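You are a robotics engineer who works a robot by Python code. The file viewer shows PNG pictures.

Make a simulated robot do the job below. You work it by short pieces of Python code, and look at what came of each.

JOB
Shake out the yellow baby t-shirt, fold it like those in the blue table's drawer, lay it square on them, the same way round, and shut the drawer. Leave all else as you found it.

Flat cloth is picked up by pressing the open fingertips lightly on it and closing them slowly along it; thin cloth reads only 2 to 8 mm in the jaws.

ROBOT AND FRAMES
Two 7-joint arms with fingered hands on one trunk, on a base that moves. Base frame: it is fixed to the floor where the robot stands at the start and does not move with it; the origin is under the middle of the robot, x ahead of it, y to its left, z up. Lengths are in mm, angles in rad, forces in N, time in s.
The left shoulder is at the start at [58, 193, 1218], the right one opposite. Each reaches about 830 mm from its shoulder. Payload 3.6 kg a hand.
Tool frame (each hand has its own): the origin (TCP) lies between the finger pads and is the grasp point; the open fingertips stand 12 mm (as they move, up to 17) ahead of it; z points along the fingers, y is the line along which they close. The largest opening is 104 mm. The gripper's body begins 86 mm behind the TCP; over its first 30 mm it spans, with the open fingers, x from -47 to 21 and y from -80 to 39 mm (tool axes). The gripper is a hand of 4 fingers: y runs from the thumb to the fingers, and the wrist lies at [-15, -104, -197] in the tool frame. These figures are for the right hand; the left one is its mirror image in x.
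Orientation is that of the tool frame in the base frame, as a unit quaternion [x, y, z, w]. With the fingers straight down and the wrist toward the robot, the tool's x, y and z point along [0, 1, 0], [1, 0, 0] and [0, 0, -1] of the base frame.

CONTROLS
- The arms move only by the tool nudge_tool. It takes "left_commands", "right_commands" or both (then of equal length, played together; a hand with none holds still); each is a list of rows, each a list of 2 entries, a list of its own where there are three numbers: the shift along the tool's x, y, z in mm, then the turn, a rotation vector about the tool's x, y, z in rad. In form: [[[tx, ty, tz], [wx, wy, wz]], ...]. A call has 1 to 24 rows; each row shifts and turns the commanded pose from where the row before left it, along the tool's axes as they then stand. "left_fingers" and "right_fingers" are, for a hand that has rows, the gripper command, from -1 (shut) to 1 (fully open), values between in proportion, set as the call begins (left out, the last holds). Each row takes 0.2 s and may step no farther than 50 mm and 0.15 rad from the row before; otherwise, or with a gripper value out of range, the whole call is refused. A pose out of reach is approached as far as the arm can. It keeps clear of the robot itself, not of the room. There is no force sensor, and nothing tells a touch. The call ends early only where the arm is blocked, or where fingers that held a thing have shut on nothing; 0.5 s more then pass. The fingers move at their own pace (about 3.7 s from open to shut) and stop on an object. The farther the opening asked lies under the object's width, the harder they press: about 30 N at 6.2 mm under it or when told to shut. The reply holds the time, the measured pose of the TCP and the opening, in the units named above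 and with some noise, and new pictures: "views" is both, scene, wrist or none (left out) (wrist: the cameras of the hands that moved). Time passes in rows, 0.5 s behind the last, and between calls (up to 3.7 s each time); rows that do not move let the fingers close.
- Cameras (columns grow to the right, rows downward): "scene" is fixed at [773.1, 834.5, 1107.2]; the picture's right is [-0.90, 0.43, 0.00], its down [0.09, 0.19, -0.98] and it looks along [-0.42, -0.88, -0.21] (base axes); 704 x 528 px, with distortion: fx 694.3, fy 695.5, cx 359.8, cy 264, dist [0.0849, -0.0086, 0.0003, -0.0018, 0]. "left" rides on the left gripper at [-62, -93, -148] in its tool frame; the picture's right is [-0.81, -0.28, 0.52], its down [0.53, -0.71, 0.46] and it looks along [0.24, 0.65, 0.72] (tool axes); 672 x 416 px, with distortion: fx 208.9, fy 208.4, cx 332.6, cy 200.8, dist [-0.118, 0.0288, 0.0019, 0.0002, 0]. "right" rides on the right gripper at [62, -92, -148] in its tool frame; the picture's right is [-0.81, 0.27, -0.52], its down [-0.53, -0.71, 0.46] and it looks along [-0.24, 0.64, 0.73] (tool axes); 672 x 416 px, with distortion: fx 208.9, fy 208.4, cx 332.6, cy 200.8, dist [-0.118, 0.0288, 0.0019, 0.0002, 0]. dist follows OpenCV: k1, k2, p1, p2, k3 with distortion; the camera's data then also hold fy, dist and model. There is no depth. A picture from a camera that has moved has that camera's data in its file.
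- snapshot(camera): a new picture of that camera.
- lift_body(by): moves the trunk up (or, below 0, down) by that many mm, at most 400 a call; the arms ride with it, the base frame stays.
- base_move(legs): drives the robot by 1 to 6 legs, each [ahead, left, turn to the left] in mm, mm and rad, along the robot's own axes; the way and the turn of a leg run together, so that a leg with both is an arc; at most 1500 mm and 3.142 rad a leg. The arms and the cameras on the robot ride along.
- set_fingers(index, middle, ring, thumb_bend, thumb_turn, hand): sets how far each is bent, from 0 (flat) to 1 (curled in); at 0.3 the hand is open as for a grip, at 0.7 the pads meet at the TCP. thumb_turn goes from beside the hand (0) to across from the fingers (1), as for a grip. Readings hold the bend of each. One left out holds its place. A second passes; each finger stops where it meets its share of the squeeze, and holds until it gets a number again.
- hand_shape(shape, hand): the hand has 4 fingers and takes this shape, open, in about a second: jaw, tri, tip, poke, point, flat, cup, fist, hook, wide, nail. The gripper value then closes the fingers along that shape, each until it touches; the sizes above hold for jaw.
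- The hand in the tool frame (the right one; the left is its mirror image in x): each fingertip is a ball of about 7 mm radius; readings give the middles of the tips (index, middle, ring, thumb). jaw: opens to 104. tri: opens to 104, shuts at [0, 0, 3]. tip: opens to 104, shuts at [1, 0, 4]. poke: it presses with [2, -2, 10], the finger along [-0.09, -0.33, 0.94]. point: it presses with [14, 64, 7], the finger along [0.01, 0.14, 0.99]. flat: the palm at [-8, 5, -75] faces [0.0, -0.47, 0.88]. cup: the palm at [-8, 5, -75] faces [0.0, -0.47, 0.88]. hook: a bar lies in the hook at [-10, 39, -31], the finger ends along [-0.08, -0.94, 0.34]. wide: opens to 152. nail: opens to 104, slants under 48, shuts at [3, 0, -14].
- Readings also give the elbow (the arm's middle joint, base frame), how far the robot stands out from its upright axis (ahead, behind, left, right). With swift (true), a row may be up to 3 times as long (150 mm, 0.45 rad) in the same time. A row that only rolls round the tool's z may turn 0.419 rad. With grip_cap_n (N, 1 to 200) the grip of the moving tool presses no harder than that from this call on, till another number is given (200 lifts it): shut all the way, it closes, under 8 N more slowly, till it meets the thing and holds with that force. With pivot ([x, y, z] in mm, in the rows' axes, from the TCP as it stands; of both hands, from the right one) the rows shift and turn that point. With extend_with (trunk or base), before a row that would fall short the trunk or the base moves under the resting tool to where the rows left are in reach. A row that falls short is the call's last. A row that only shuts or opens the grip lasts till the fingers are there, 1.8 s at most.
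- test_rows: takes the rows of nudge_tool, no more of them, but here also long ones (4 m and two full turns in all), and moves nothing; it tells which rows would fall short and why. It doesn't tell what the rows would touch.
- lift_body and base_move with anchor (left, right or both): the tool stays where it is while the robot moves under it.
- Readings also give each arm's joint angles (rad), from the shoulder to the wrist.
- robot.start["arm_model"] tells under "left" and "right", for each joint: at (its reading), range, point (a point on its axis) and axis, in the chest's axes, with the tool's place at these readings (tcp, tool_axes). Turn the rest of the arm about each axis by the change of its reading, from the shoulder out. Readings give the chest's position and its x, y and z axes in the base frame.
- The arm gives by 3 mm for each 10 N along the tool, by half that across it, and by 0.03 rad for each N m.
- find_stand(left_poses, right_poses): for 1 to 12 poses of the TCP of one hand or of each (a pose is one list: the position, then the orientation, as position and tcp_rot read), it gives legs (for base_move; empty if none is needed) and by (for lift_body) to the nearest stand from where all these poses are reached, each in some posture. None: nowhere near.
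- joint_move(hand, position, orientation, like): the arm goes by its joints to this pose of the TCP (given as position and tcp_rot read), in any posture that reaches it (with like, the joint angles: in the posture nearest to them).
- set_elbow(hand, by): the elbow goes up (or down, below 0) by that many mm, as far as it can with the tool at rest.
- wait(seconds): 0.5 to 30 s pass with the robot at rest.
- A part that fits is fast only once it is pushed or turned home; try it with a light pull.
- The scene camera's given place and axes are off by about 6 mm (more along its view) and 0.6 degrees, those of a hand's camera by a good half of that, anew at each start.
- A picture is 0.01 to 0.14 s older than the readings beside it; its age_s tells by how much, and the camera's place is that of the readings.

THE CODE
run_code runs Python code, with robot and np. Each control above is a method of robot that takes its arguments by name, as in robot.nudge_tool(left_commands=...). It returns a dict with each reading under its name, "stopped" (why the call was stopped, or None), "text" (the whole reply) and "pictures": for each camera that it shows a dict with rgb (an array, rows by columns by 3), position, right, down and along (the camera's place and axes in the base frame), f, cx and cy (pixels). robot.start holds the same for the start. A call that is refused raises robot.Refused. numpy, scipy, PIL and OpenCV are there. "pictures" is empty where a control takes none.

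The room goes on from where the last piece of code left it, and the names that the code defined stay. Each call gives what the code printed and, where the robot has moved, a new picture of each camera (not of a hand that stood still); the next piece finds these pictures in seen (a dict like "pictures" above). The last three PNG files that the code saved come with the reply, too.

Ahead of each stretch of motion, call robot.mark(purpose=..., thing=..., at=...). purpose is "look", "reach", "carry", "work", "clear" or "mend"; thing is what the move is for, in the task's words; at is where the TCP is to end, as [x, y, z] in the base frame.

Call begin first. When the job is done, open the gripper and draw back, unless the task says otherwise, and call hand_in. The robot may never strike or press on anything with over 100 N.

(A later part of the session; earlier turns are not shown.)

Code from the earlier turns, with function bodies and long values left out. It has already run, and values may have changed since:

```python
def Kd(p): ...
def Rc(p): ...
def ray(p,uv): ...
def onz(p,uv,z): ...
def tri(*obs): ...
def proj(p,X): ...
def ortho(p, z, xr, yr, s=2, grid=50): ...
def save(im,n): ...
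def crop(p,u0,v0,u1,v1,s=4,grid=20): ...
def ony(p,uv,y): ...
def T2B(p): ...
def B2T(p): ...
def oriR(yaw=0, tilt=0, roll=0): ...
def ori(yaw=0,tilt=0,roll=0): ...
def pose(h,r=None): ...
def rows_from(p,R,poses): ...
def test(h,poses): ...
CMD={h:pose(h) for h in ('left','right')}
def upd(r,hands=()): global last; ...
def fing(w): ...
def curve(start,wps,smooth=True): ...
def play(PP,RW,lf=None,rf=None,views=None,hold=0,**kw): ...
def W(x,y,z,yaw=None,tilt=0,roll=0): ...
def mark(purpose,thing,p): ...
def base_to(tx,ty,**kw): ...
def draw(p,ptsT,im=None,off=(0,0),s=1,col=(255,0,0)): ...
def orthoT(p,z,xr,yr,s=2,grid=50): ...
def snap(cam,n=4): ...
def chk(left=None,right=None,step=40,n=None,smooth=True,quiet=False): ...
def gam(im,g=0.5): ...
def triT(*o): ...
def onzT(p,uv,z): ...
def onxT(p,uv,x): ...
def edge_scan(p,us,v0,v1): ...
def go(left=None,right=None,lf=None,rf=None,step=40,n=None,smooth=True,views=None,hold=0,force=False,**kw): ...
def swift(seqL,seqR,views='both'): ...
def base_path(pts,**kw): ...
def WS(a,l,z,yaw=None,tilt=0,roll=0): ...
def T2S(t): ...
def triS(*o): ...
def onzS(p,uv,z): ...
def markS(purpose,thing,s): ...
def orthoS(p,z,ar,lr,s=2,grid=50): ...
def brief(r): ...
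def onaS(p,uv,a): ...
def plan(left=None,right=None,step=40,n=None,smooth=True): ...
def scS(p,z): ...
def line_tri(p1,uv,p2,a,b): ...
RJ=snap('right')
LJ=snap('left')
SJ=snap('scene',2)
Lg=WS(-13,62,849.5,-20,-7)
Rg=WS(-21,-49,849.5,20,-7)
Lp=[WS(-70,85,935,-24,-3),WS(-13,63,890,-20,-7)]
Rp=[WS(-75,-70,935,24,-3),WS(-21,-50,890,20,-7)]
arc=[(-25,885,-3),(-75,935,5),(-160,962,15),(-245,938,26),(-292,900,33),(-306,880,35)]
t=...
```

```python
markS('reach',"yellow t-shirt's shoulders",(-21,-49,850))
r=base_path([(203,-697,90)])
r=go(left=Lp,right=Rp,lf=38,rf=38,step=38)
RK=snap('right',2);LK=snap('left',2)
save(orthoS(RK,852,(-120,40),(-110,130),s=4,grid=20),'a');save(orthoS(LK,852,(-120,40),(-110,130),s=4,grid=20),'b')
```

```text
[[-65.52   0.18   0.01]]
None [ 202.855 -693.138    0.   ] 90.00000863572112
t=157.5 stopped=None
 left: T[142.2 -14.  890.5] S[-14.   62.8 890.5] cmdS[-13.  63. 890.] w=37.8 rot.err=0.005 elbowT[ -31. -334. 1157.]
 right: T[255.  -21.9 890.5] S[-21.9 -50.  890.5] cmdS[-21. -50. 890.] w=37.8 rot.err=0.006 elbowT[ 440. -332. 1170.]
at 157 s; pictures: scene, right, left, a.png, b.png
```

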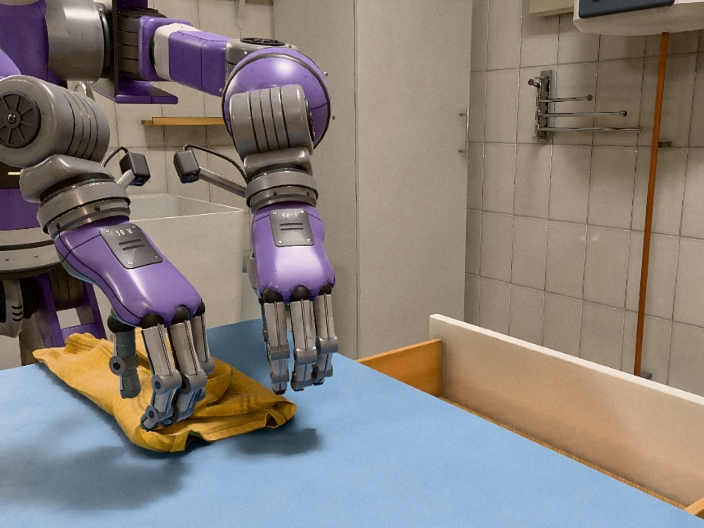

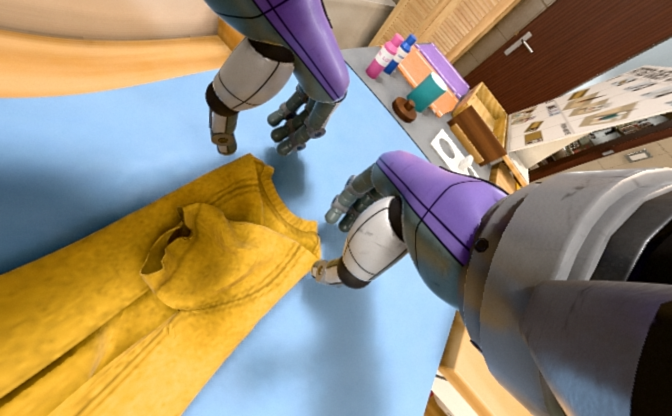

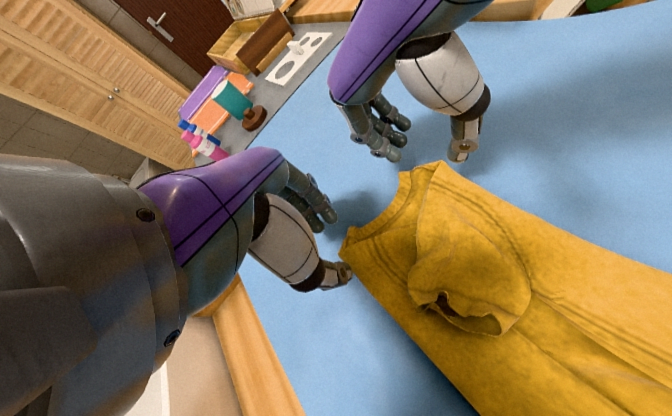

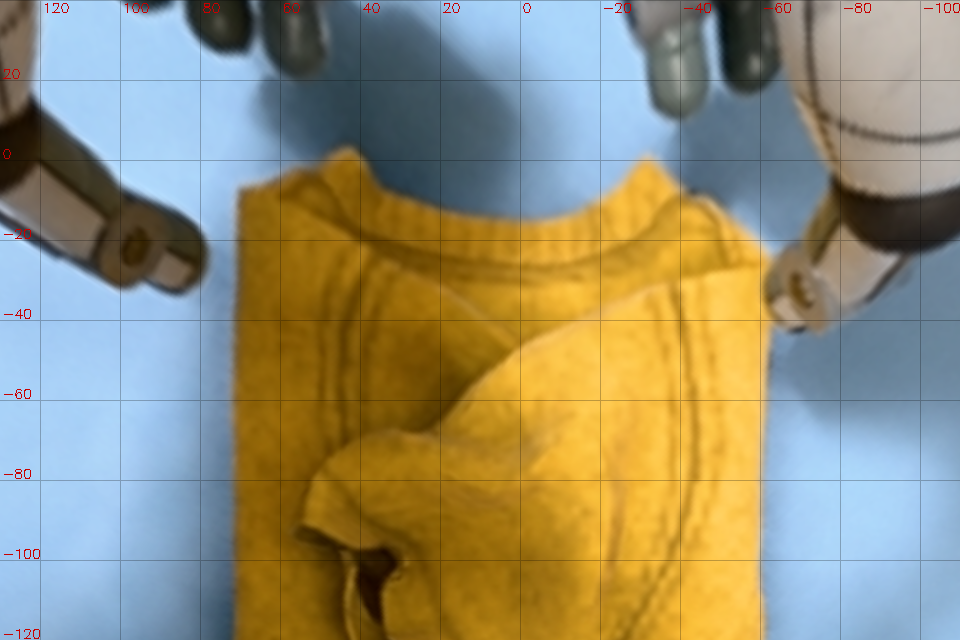

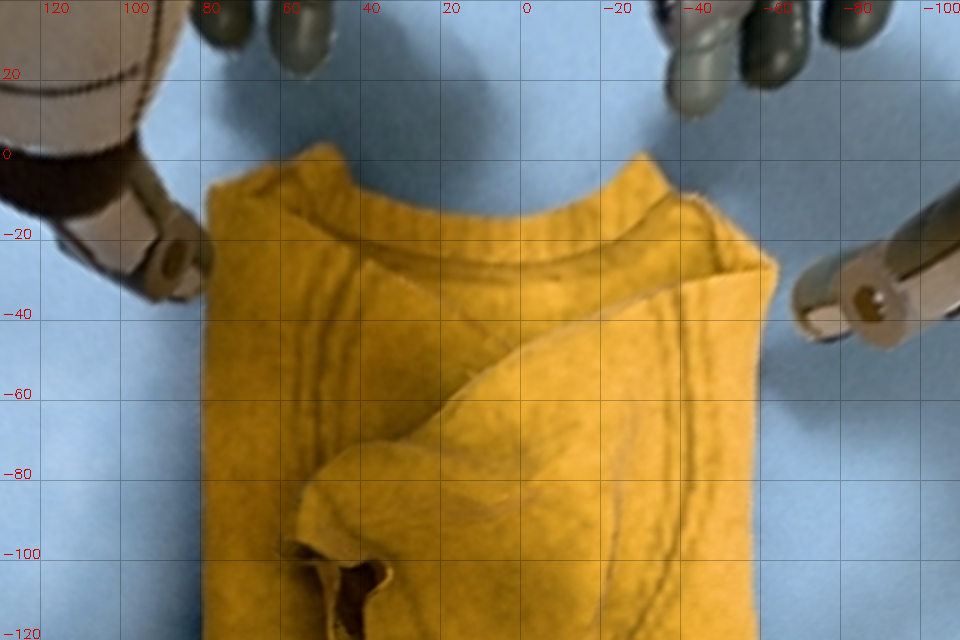

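```python
Lg=WS(-14,56,849.5,-22,-7);Rg=WS(-25,-48,849.5,11,-7)
r=go(left=[WS(-14,57,872,-22,-7),Lg],right=[WS(-25,-48,872,11,-7),Rg],step=10)
r=go(left=[Lg],right=[Rg],lf=0,rf=0,n=1,hold=6)
print(r['left_fingertips'],r['right_fingertips'])
markS('work',"yellow t-shirt (fold in half)",(-300,-52,880))
r=go(left=[WS(-16,56,870,-22,-5),WS(-36,56,905,-22,0)],right=[WS(-26,-48,870,13,-5),WS(-44,-48,905,17,0)],step=12,views='both')
print(r['left_fingertips'],r['right_fingertips'])
p=r['pictures']; save(crop(p['scene'],0,270,380,500,s=3),'c');save(crop(p['right'],130,100,400,330,s=4),'a');save(crop(p['left'],280,100,550,330,s=4),'b')
```

```text
t=159.5 stopped=None
 left: T[149.  -13.8 853.8] S[-13.8  56.  853.8] cmdS[-14.   56.  849.5] w=38.2 rot.err=0.008 elbowT[ -10. -337. 1135.]
 right: T[252.5 -24.7 854.9] S[-24.7 -47.5 854.9] cmdS[-25.  -48.  849.5] w=37.8 rot.err=0.014 elbowT[ 429. -333. 1156.]
t=163.0 stopped=None
 left: T[149.  -14.7 853.4] S[-14.7  56.  853.4] cmdS[-14.   56.  849.5] w=0.0 rot.err=0.003 elbowT[ -10. -337. 1135.]
 right: T[251.9 -25.6 854. ] S[-25.6 -46.9 854. ] cmdS[-25.  -48.  849.5] w=0.0 rot.err=0.006 elbowT[ 428. -334. 1155.]
[[-6.2, 4.5, 5.0], [12.4, 0.7, 4.9], [27.8, -0.5, 0.0], [-1.8, -8.4, 3.2]] [[6.2, 4.2, 3.5], [-11.9, 1.6, 5.0], [-26.3, -0.2, -0.1], [0.8, -10.6, 3.5]]
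t=164.8 stopped=None
 left: T[149.1 -37.  905.8] S[-37.   55.9 905.8] cmdS[-36.  56. 905.] w=0.0 rot.err=0.006 elbowT[ -84. -344. 1168.]
 right: T[252.9 -44.4 905.2] S[-44.4 -47.9 905.2] cmdS[-44. -48. 905.] w=0.0 rot.err=0.003 elbowT[ 487. -339. 1193.]
[[-7.3, 4.6, 4.5], [12.4, -1.2, 5.5], [27.8, -0.5, 0.0], [-1.3, -6.9, 3.1]] [[5.9, 4.9, 4.7], [-11.9, -0.5, 4.5], [-26.3, -0.2, -0.1], [2.5, -8.8, 3.0]]
at 165 s; pictures: scene, right, left, c.png, a.png, b.png
```

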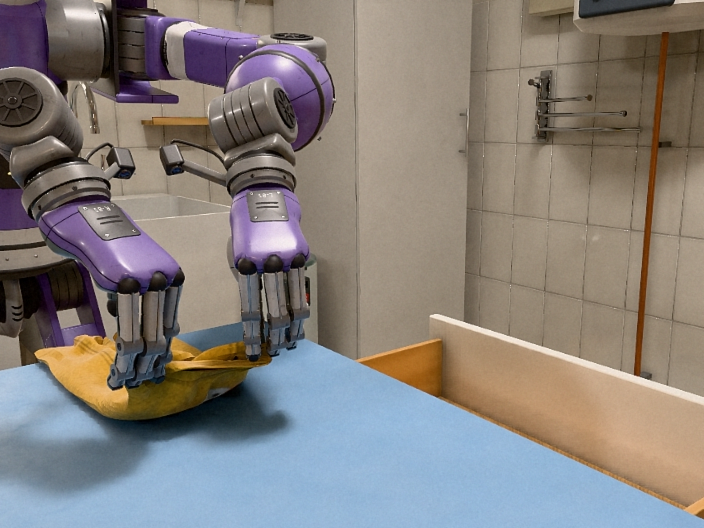

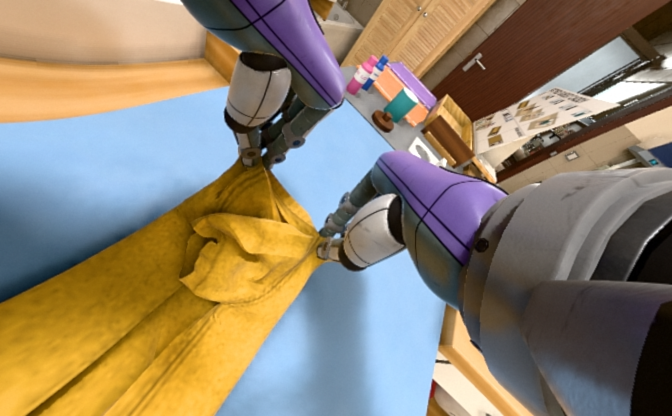

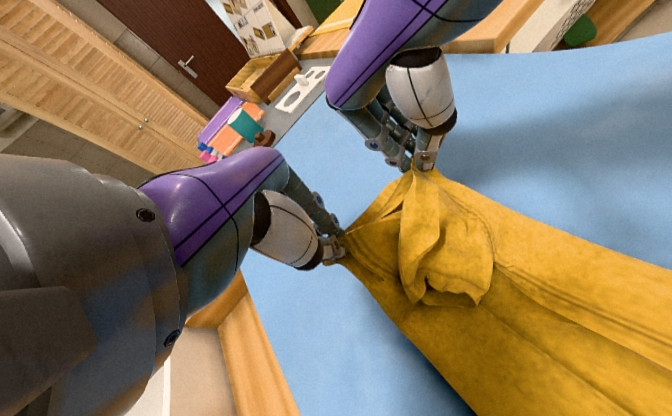

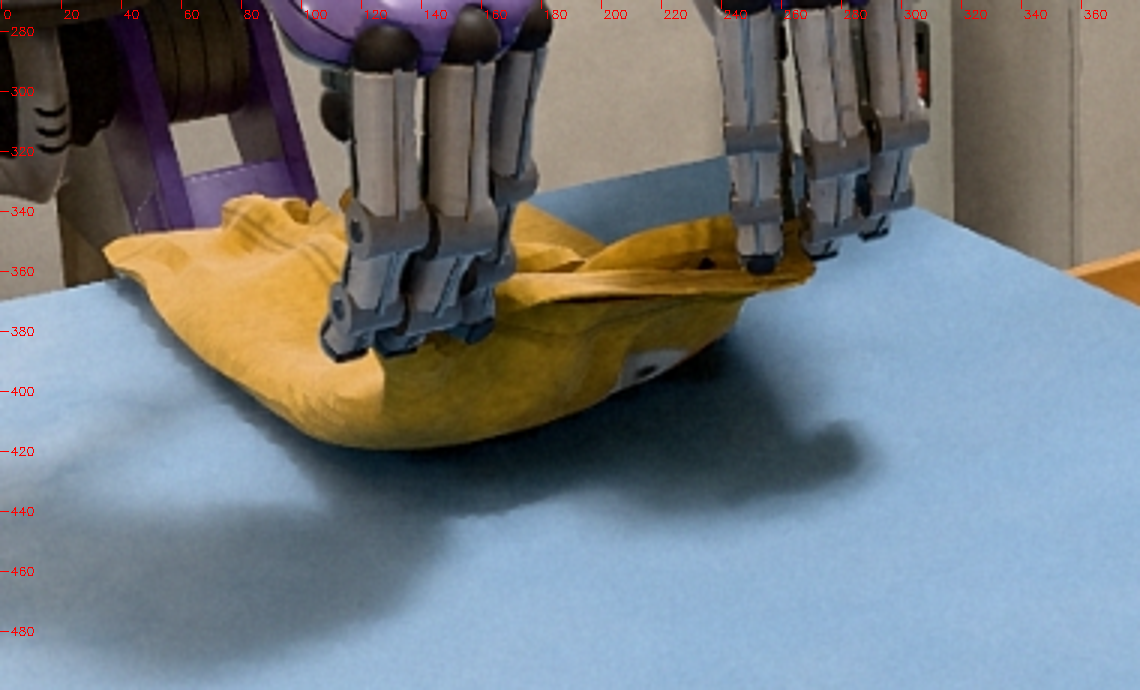

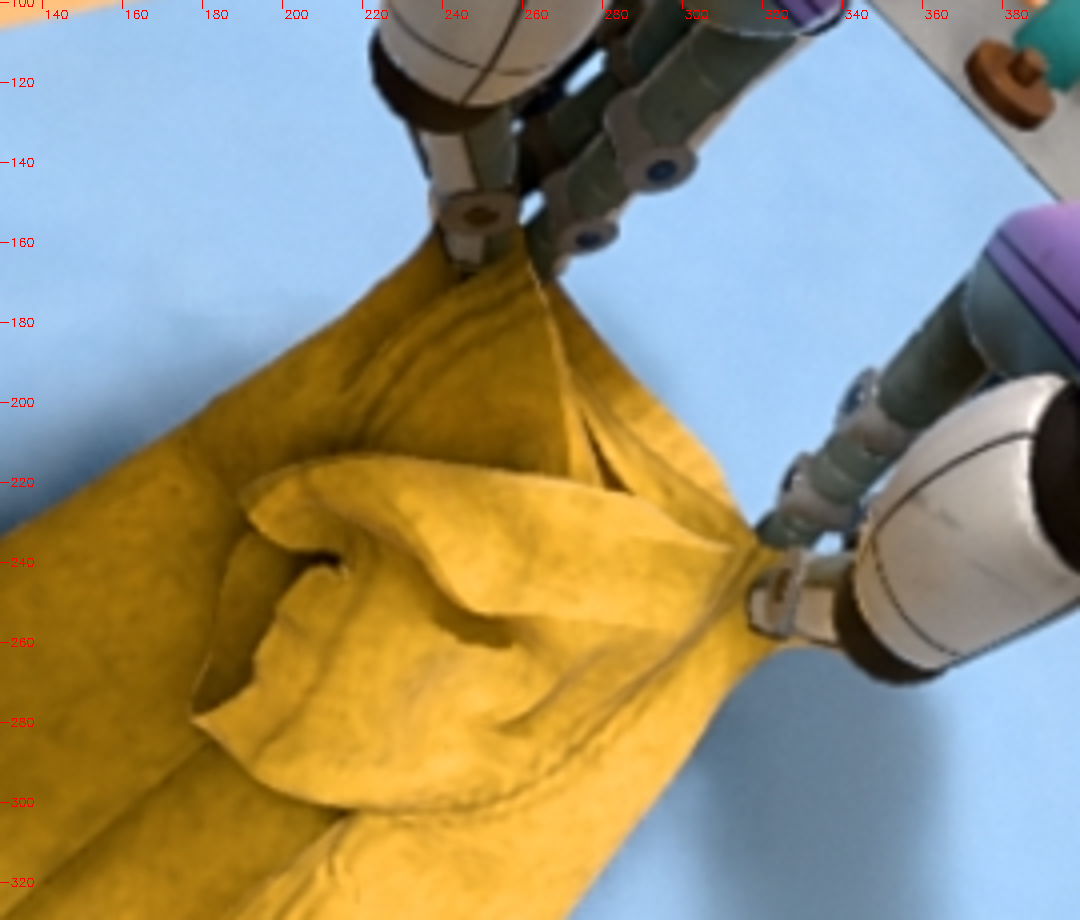

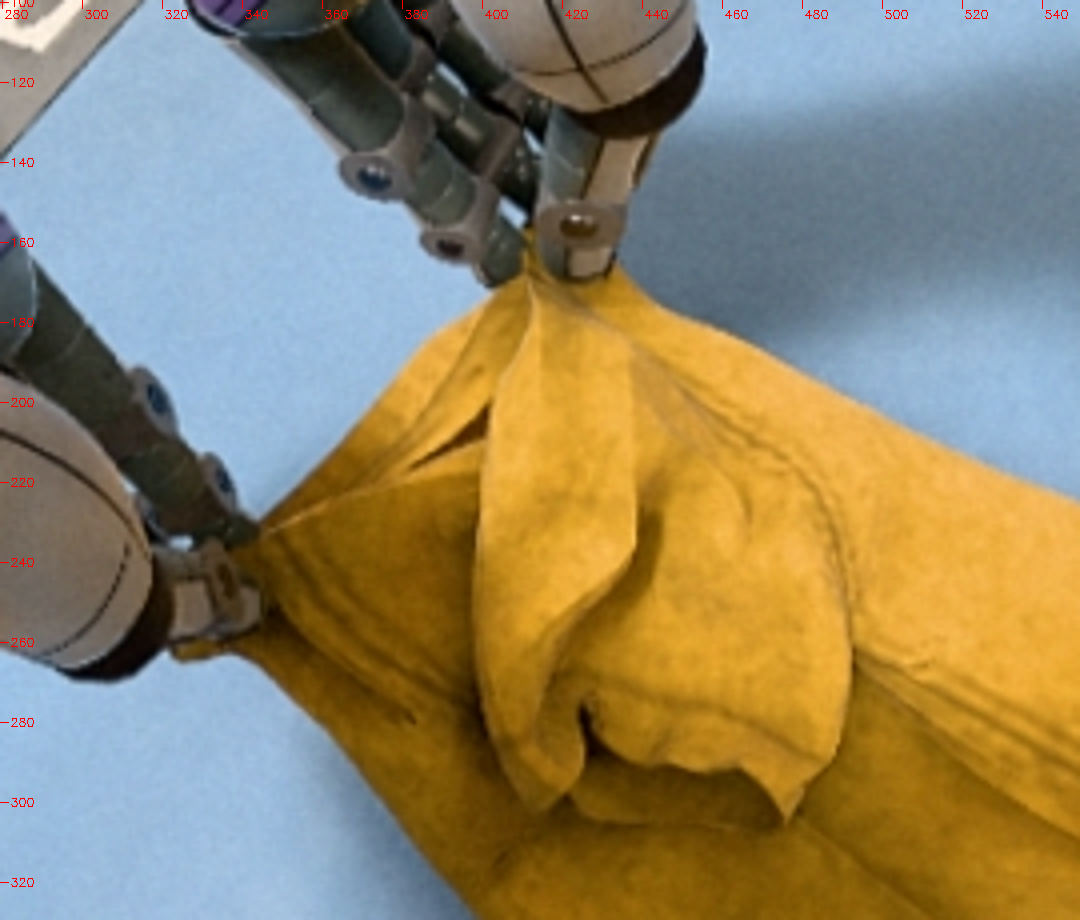

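```python
arc=[(-85,943,6,55),(-160,960,15,53),(-240,940,26,51),(-296,893,33,50)]
r=go(left=[WS(a,l,z,-22,k) for a,z,k,l in arc],right=[WS(a+(-8,0,5,8)[i],l-105,z,22,k) for i,(a,z,k,l) in enumerate(arc)],step=20)
RL=snap('right',2);LL=snap('left',2);SL=snap('scene',2)
save(crop(SL,0,250,300,450,s=4),'c');save(crop(RL,130,100,400,370,s=4),'a');save(crop(LL,280,100,550,370,s=4),'b')
```

```text
t=168.8 stopped=None
 left: T[ 154.4 -297.1  893.2] S[-297.1   50.6  893.2] cmdS[-296.   50.  893.] w=0.0 rot.err=0.004 elbowT[-213. -480. 1070.]
 right: T[ 259.6 -289.7  893.2] S[-289.7  -54.6  893.2] cmdS[-288.  -55.  893.] w=0.0 rot.err=0.004 elbowT[ 622. -461. 1092.]
at 169 s; pictures: scene, right, left, c.png, a.png, b.png
```

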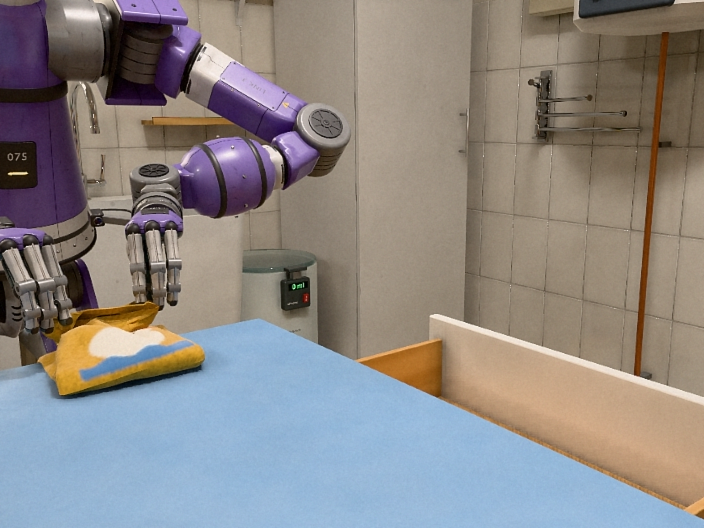

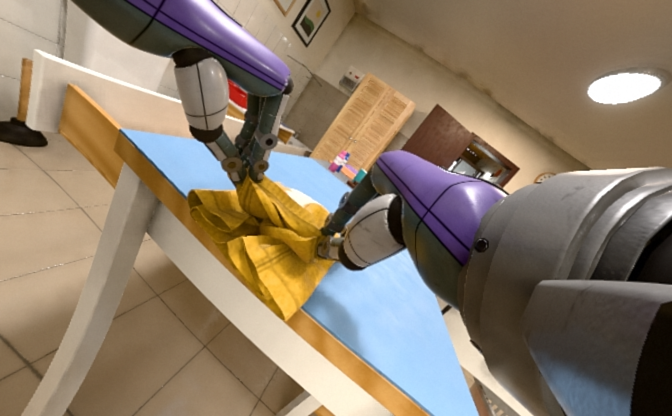

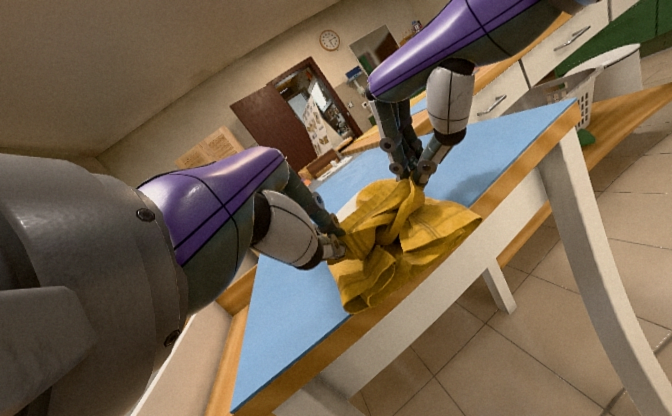

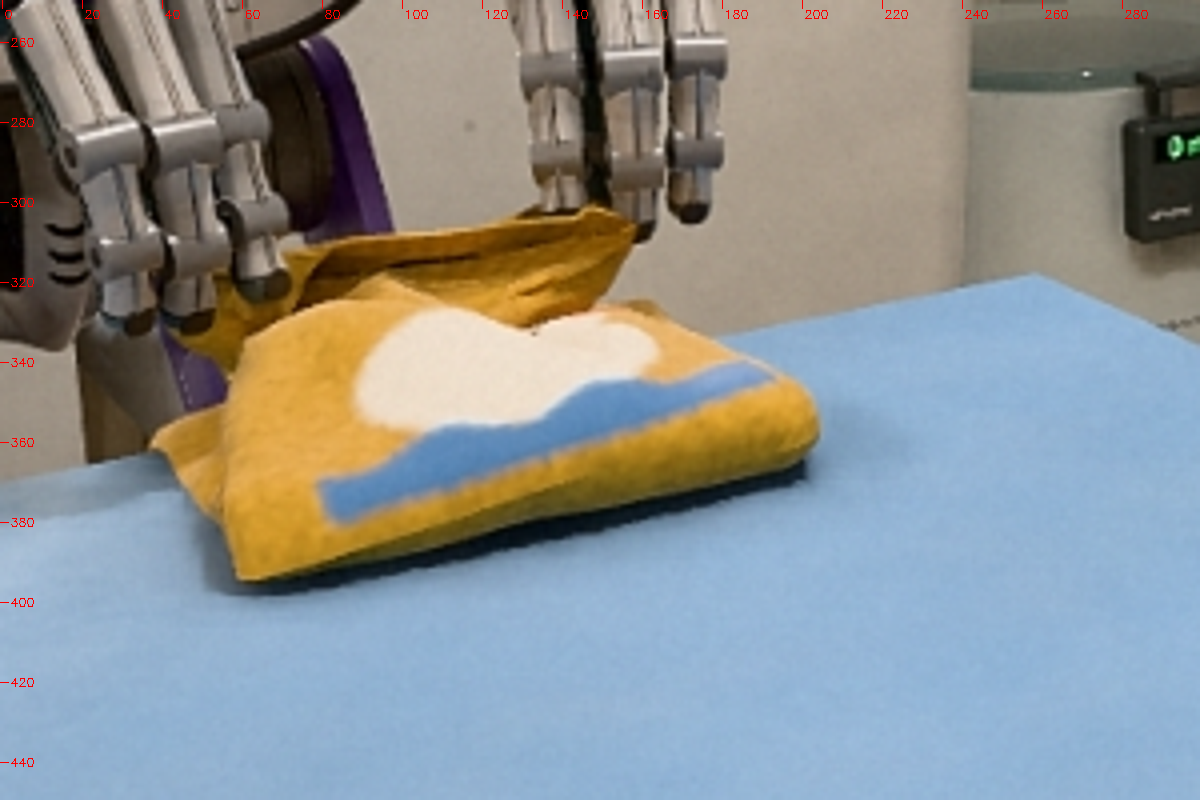

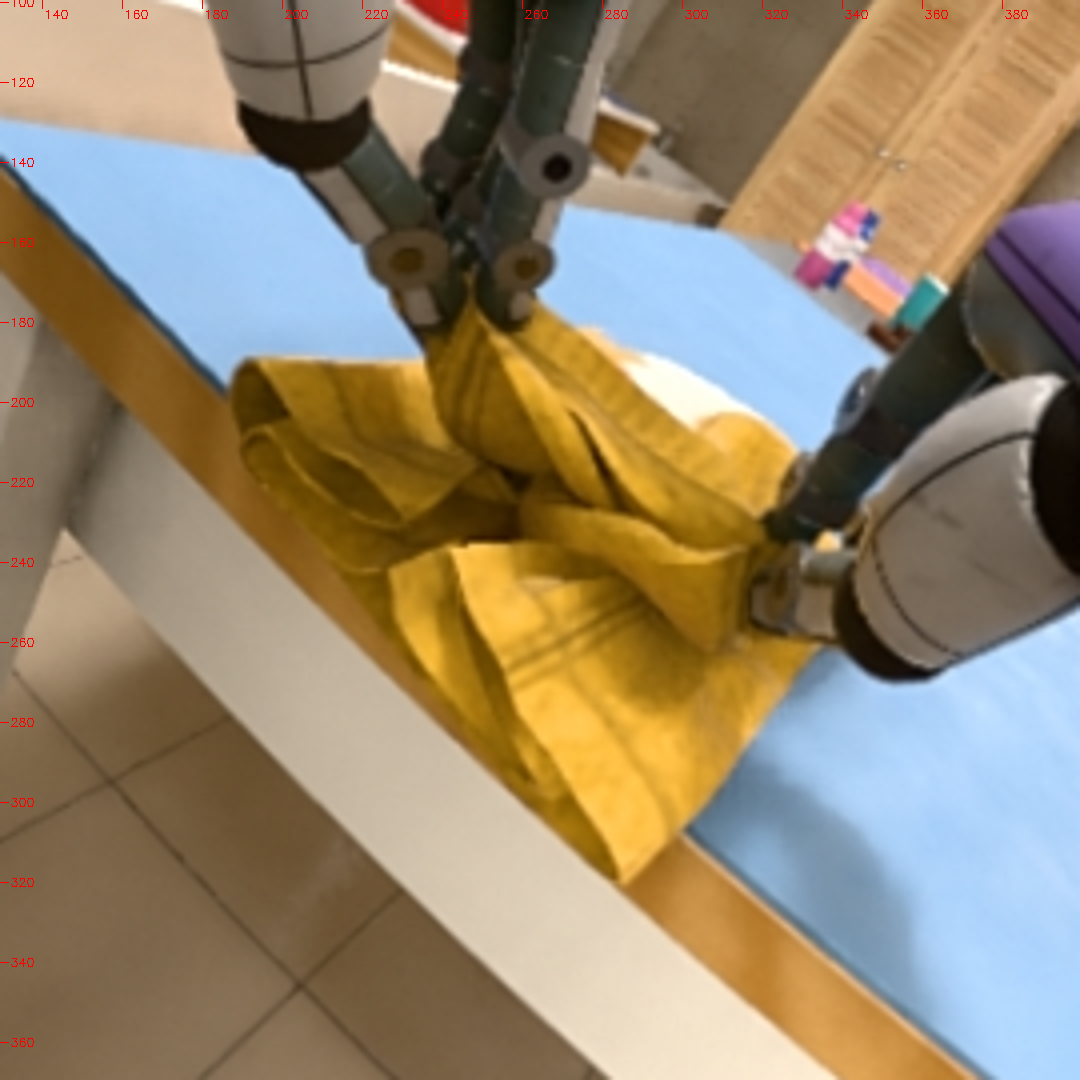

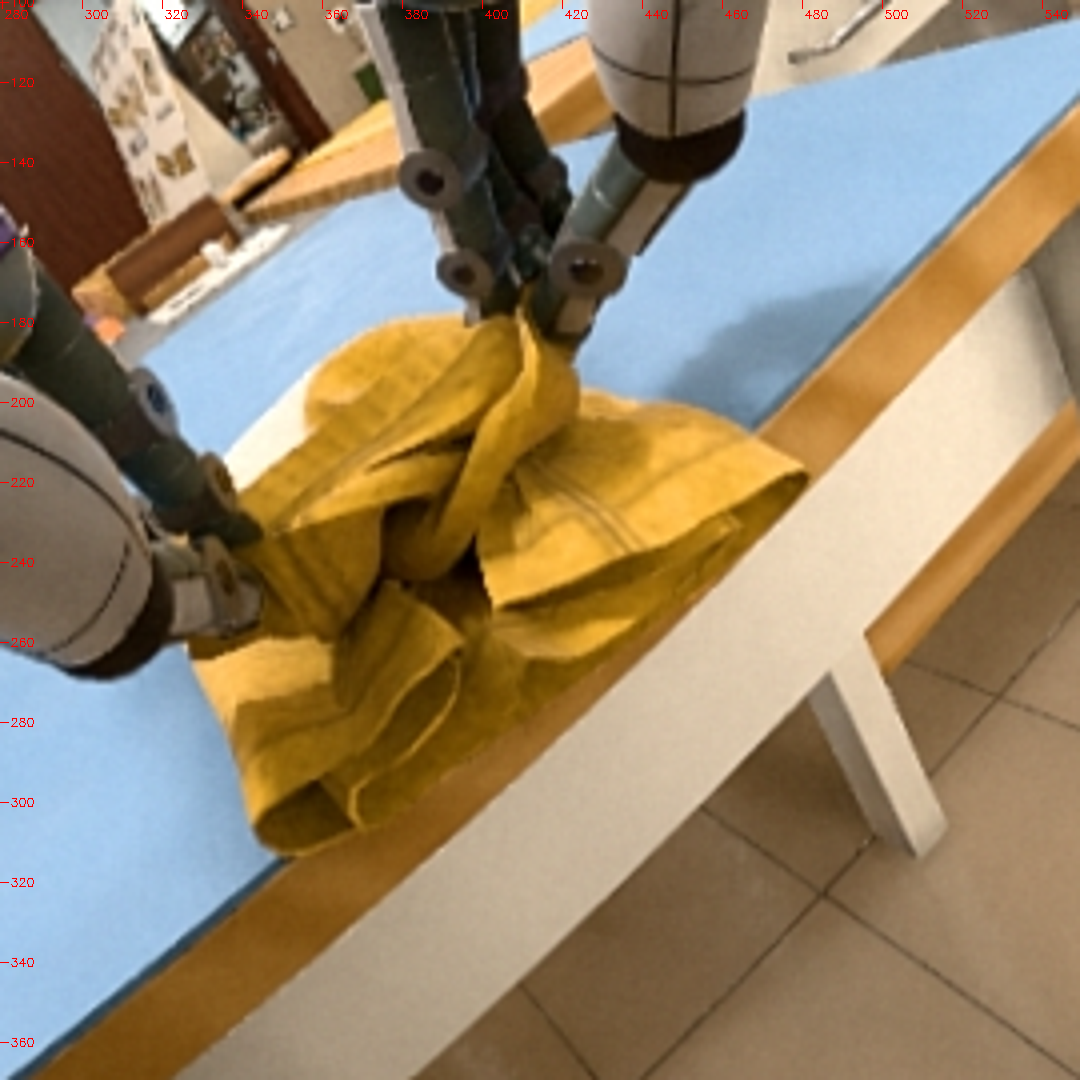

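```python
print('hem R corner',triS((RL,(285,320)),(LL,(481,218))),'hem L',triS((RL,(190,200)),(LL,(345,308))))
print('hem mid',triS((RL,(243,236)),(LL,(404,251))))
print('edge',[onzS(RL,uv,838) for uv in [(300,307),(186,196),(365,360)]],[onzS(LL,uv,838) for uv in [(468,207),(350,314)]])
print('fold R',onzS(SL,(60,394),834),'fold L',onzS(SL,(204,358),845),onzS(SL,(200,365),836))
print('water ends',onzS(SL,(82,378),860),onzS(SL,(193,343),860))
```

```text
hem R corner (array([-328.8,  -67.1,  829.2]), [0.9, 0.9]) hem L (array([-300.5,   82.6,  831.1]), [2.5, 2.5])
hem mid (array([-311. ,    7.5,  848.3]), [1.2, 1.2])
edge [array([-315.1,  -70.3,  838. ]), array([-312.2,   79.7,  838. ]), array([-313.4, -140. ,  838. ])] [array([-317.5,  -69.1,  838. ]), array([-315.5,   80.2,  838. ])]
fold R [-195.9  -81.2  834. ] fold L [-175.6   60.8  845. ] [-180.9   58.2  836. ]
water ends [-156.7  -70.   860. ] [-188.5   54.6  860. ]
at 169 s; pictures: none, as the robot has not moved
```

```python
r=go(left=[WS(-314,52,880,-22,38),WS(-328,53,866,-22,42)],right=[WS(-306,-56,880,22,38),WS(-320,-57,866,22,42)],step=10)
SM=snap('scene',2);RM=snap('right',2);LM=snap('left',2)
save(crop(SM,0,250,300,450,s=4),'c');save(crop(RM,130,100,400,370,s=4),'a');save(crop(LM,280,100,550,370,s=4),'b')
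```

```text
t=170.2 stopped=None
 left: T[ 151.3 -328.7  865.9] S[-328.7   53.7  865.9] cmdS[-328.   53.  866.] w=0.0 rot.err=0.006 elbowT[-212. -509. 1044.]
 right: T[ 261.5 -320.5  867. ] S[-320.5  -56.5  867. ] cmdS[-320.  -57.  866.] w=0.0 rot.err=0.003 elbowT[ 618. -483. 1060.]
at 170 s; pictures: scene, right, left, c.png, a.png, b.png
```

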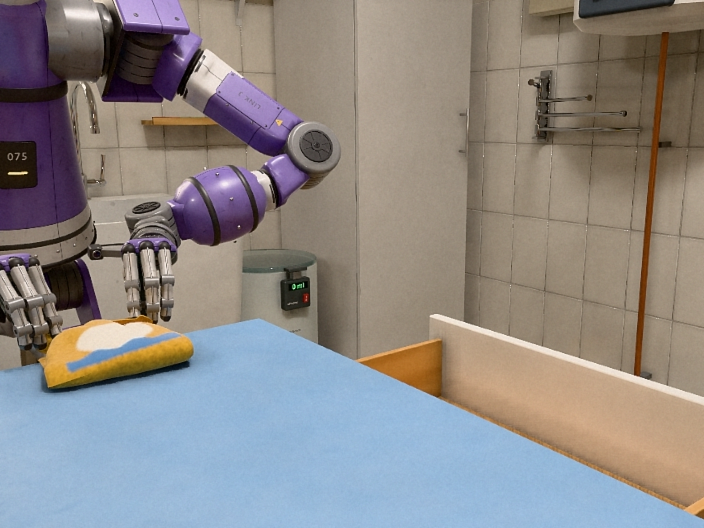

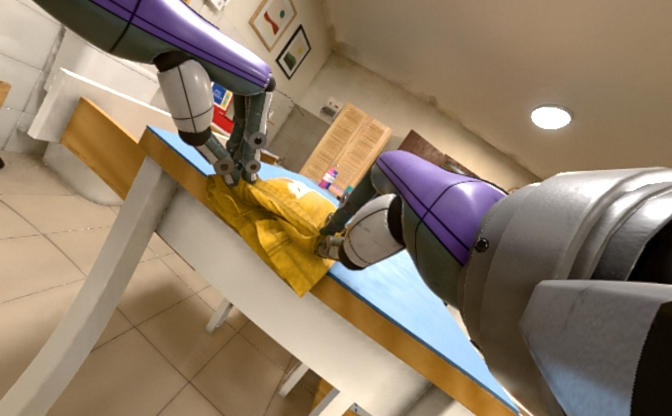

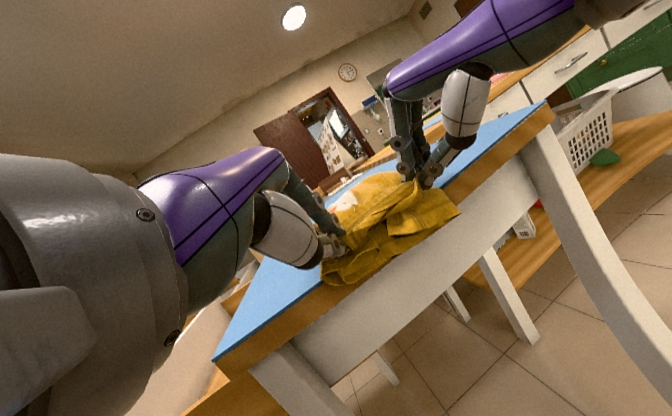

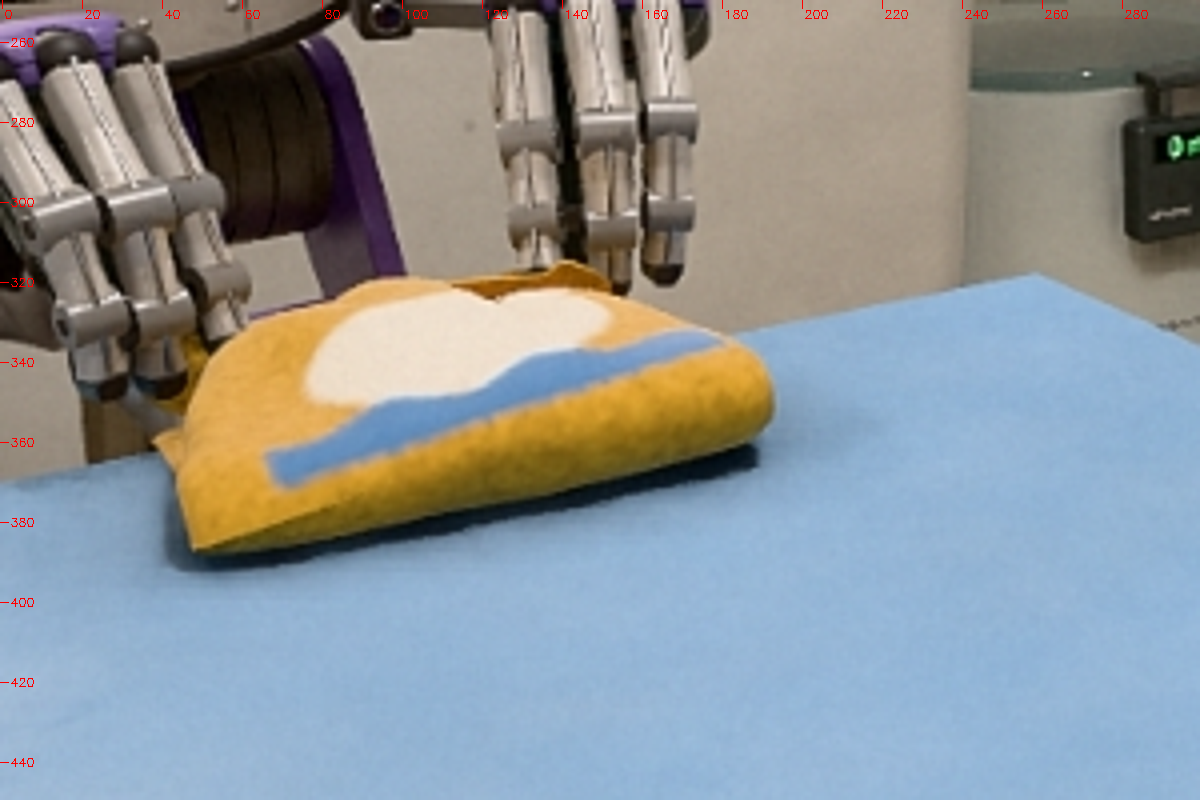

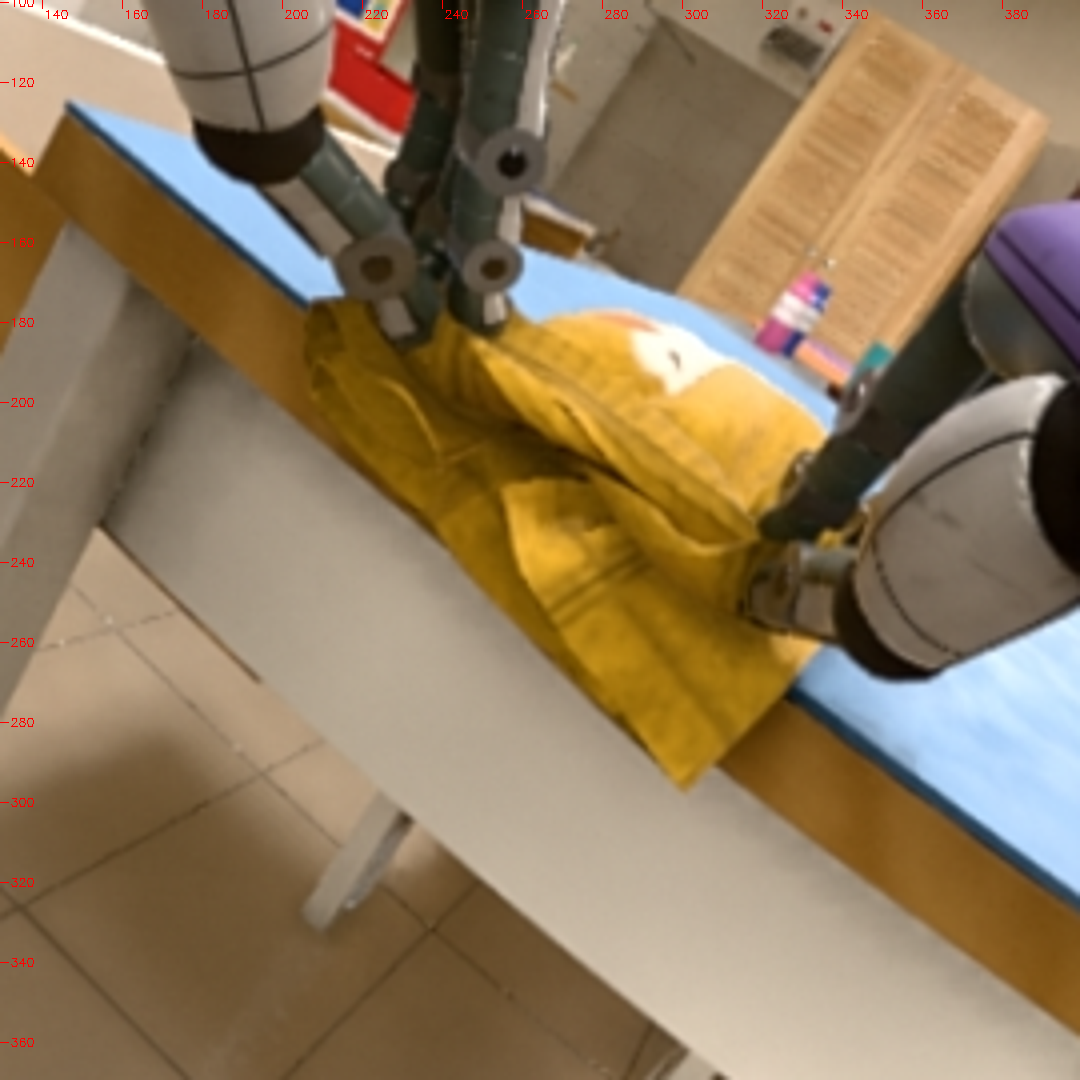

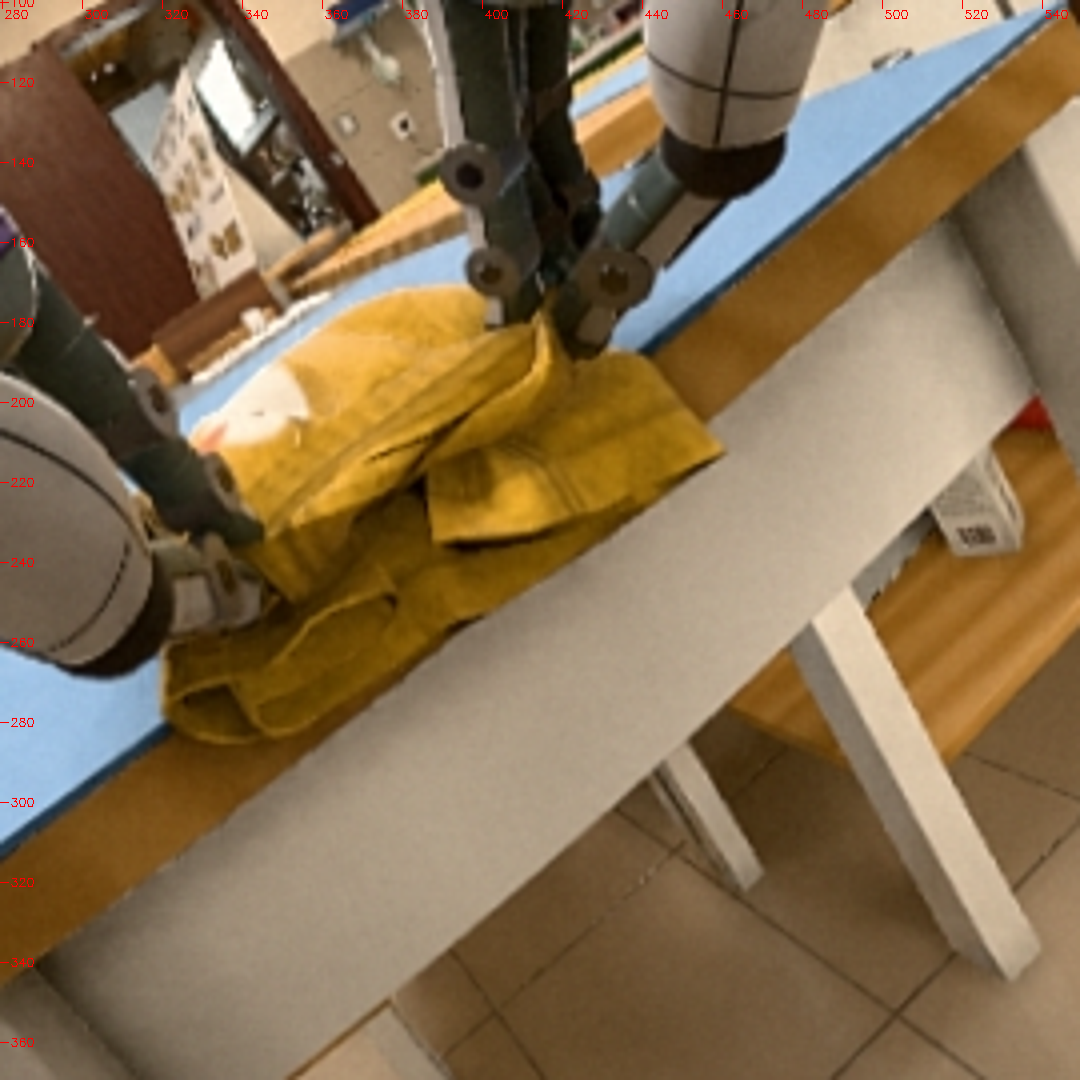

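```python
print('hem R corner',triS((RM,(300,296)),(LM,(460,212))),'hem mid',triS((RM,(255,220)),(LM,(388,234))),'eye',triS((RM,(298,189)),(LM,(344,203))))
markS('clear',"yellow t-shirt",(-300,-130,950))
r=go(left=[WS(-334,54,868,-22,42)],right=[WS(-326,-58,868,22,42)],lf=34,rf=34,n=2,hold=2)
cands=[([WS(-352,70,885,-26,38),WS(-335,115,925,-35,20),WS(-280,130,950,-35,0)],[WS(-348,-72,885,26,38),WS(-335,-115,925,35,20),WS(-280,-130,950,35,0)]),
([WS(-345,70,882,-26,38),WS(-320,115,920,-35,18),WS(-265,130,950,-35,0)],[WS(-340,-72,882,26,38),WS(-320,-115,920,35,18),WS(-265,-130,950,35,0)])]
for Lq,Rq in cands:
    if chk(left=Lq,right=Rq,step=30): break
else: raise RuntimeError
r=go(left=Lq,right=Rq,step=30)
RN=snap('right');LN=snap('left');SN=snap('scene',2)
save(orthoS(RN,862,(-380,-150),(-120,120),s=4,grid=20),'a');save(orthoS(LN,862,(-380,-150),(-120,120),s=4,grid=20),'b');save(crop(SN,0,280,260,420,s=4),'c')
```

```text
hem R corner (array([-334.3,  -63.4,  812.9]), [0.6, 0.6]) hem mid (array([-328.2,    9.2,  839.9]), [0.1, 0.1]) eye (array([-256.5,   14. ,  875.7]), [1.0, 1.0])
t=171.5 stopped=None
 left: T[ 150.6 -334.9  868.4] S[-334.9   54.4  868.4] cmdS[-334.   54.  868.] w=36.3 rot.err=0.005 elbowT[-214. -511. 1043.]
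 right: T[ 262.6 -326.8  868.8] S[-326.8  -57.6  868.8] cmdS[-326.  -58.  868.] w=35.1 rot.err=0.001 elbowT[ 620. -487. 1059.]
8 rows: ['left hand would fall short: row 3, 4, 5, 6, 7, 8 (row 3: joint 4 at its end (1 is at the shoulder); short by 10.0 mm and 0.052 rad; another posture of the arm reaches the last pose; with extend_with the robot looks for a place from which the rows are in reach)', 'right hand would fall short: row 3, 4, 5, 6, 7, 8 (row 3: joint 4 at its end (1 is at the shoulder); short by 9.0 mm and 0.052 rad; another posture of the arm reaches the last pose; with extend_with the robot looks for a place from which the rows are in reach)']
8 rows: ['left hand would fall short: row 4 (row 4: joint 4 at its end (1 is at the shoulder); short by 10.0 mm and 0.052 rad; another posture of the arm reaches the last pose; with extend_with the robot looks for a place from which the rows are in reach)', 'right hand would fall short: row 4 (row 4: joint 4 at its end (1 is at the shoulder); short by 10.0 mm and 0.052 rad; another posture of the arm reaches the last pose; with extend_with the robot looks for a place from which the rows are in reach)']
Traceback (most recent call last):
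  File "code68", line 9, in <module>
    else: raise RuntimeError
          ^^^^^^^^^^^^^^^^^^
RuntimeError
at 171 s; pictures: scene, right, left
```

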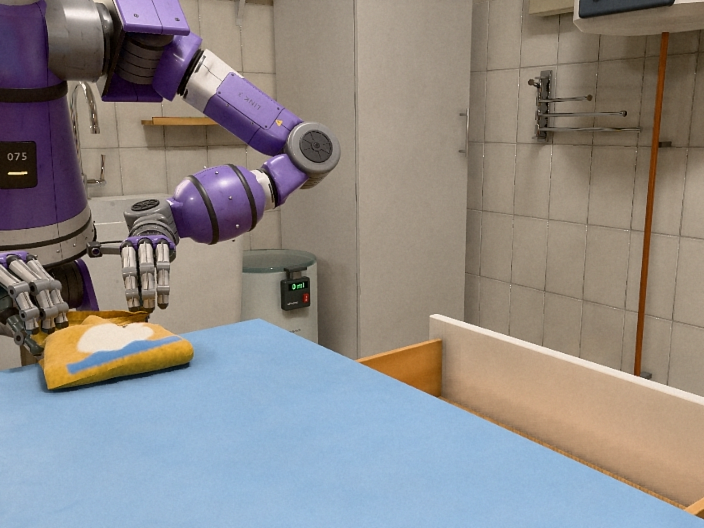

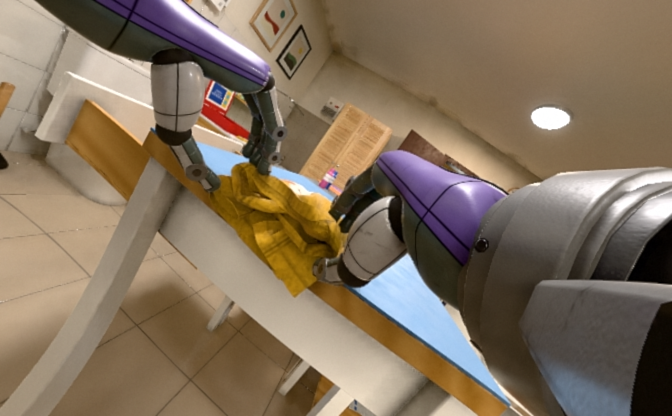

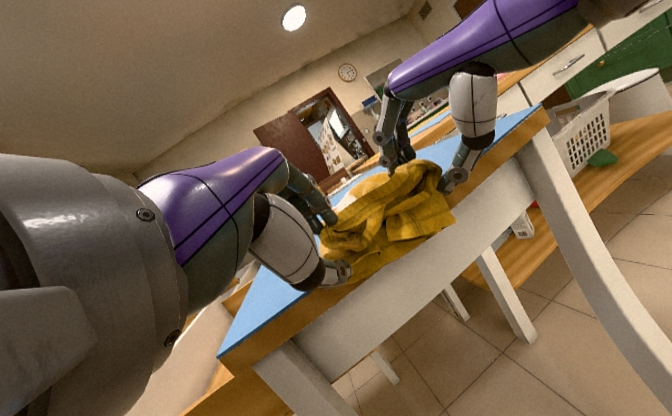

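```python
cands=[]
for a1,z1 in [(-368,856),(-360,856)]:
  for l2,t2 in [(125,25),(125,15)]:
    Lq=[WS(a1,55,z1,-22,40),WS(a1+5,l2-10,862,-28,t2+8),WS(-310,l2+10,890,-33,t2-10),WS(-265,135,945,-35,0)]
    Rq=[WS(a1+6,-58,z1,22,40),WS(a1+5,-l2+10,862,28,t2+8),WS(-310,-l2-10,890,33,t2-10),WS(-265,-135,945,35,0)]
    cands.append((Lq,Rq))
for Lq,Rq in cands:
    if chk(left=Lq,right=Rq,step=22): break
else: raise RuntimeError
r=go(left=Lq,right=Rq,step=22)
RN=snap('right');LN=snap('left');SN=snap('scene',2)
save(orthoS(RN,862,(-380,-150),(-120,120),s=4,grid=20),'a');save(orthoS(LN,862,(-380,-150),(-120,120),s=4,grid=20),'b');save(crop(SN,0,280,260,420,s=4),'c')
```

```text
12 rows: ['every row is in reach']
t=174.4 stopped=None
 left: T[  69.7 -266.1  946. ] S[-266.1  135.3  946. ] cmdS[-265.  135.  945.] w=36.3 rot.err=0.003 elbowT[-250. -467. 1226.]
 right: T[ 339.5 -265.8  945.7] S[-265.8 -134.5  945.7] cmdS[-265. -135.  945.] w=34.7 rot.err=0.005 elbowT[ 655. -463. 1244.]
at 174 s; pictures: scene, right, left, a.png, b.png, c.png
```

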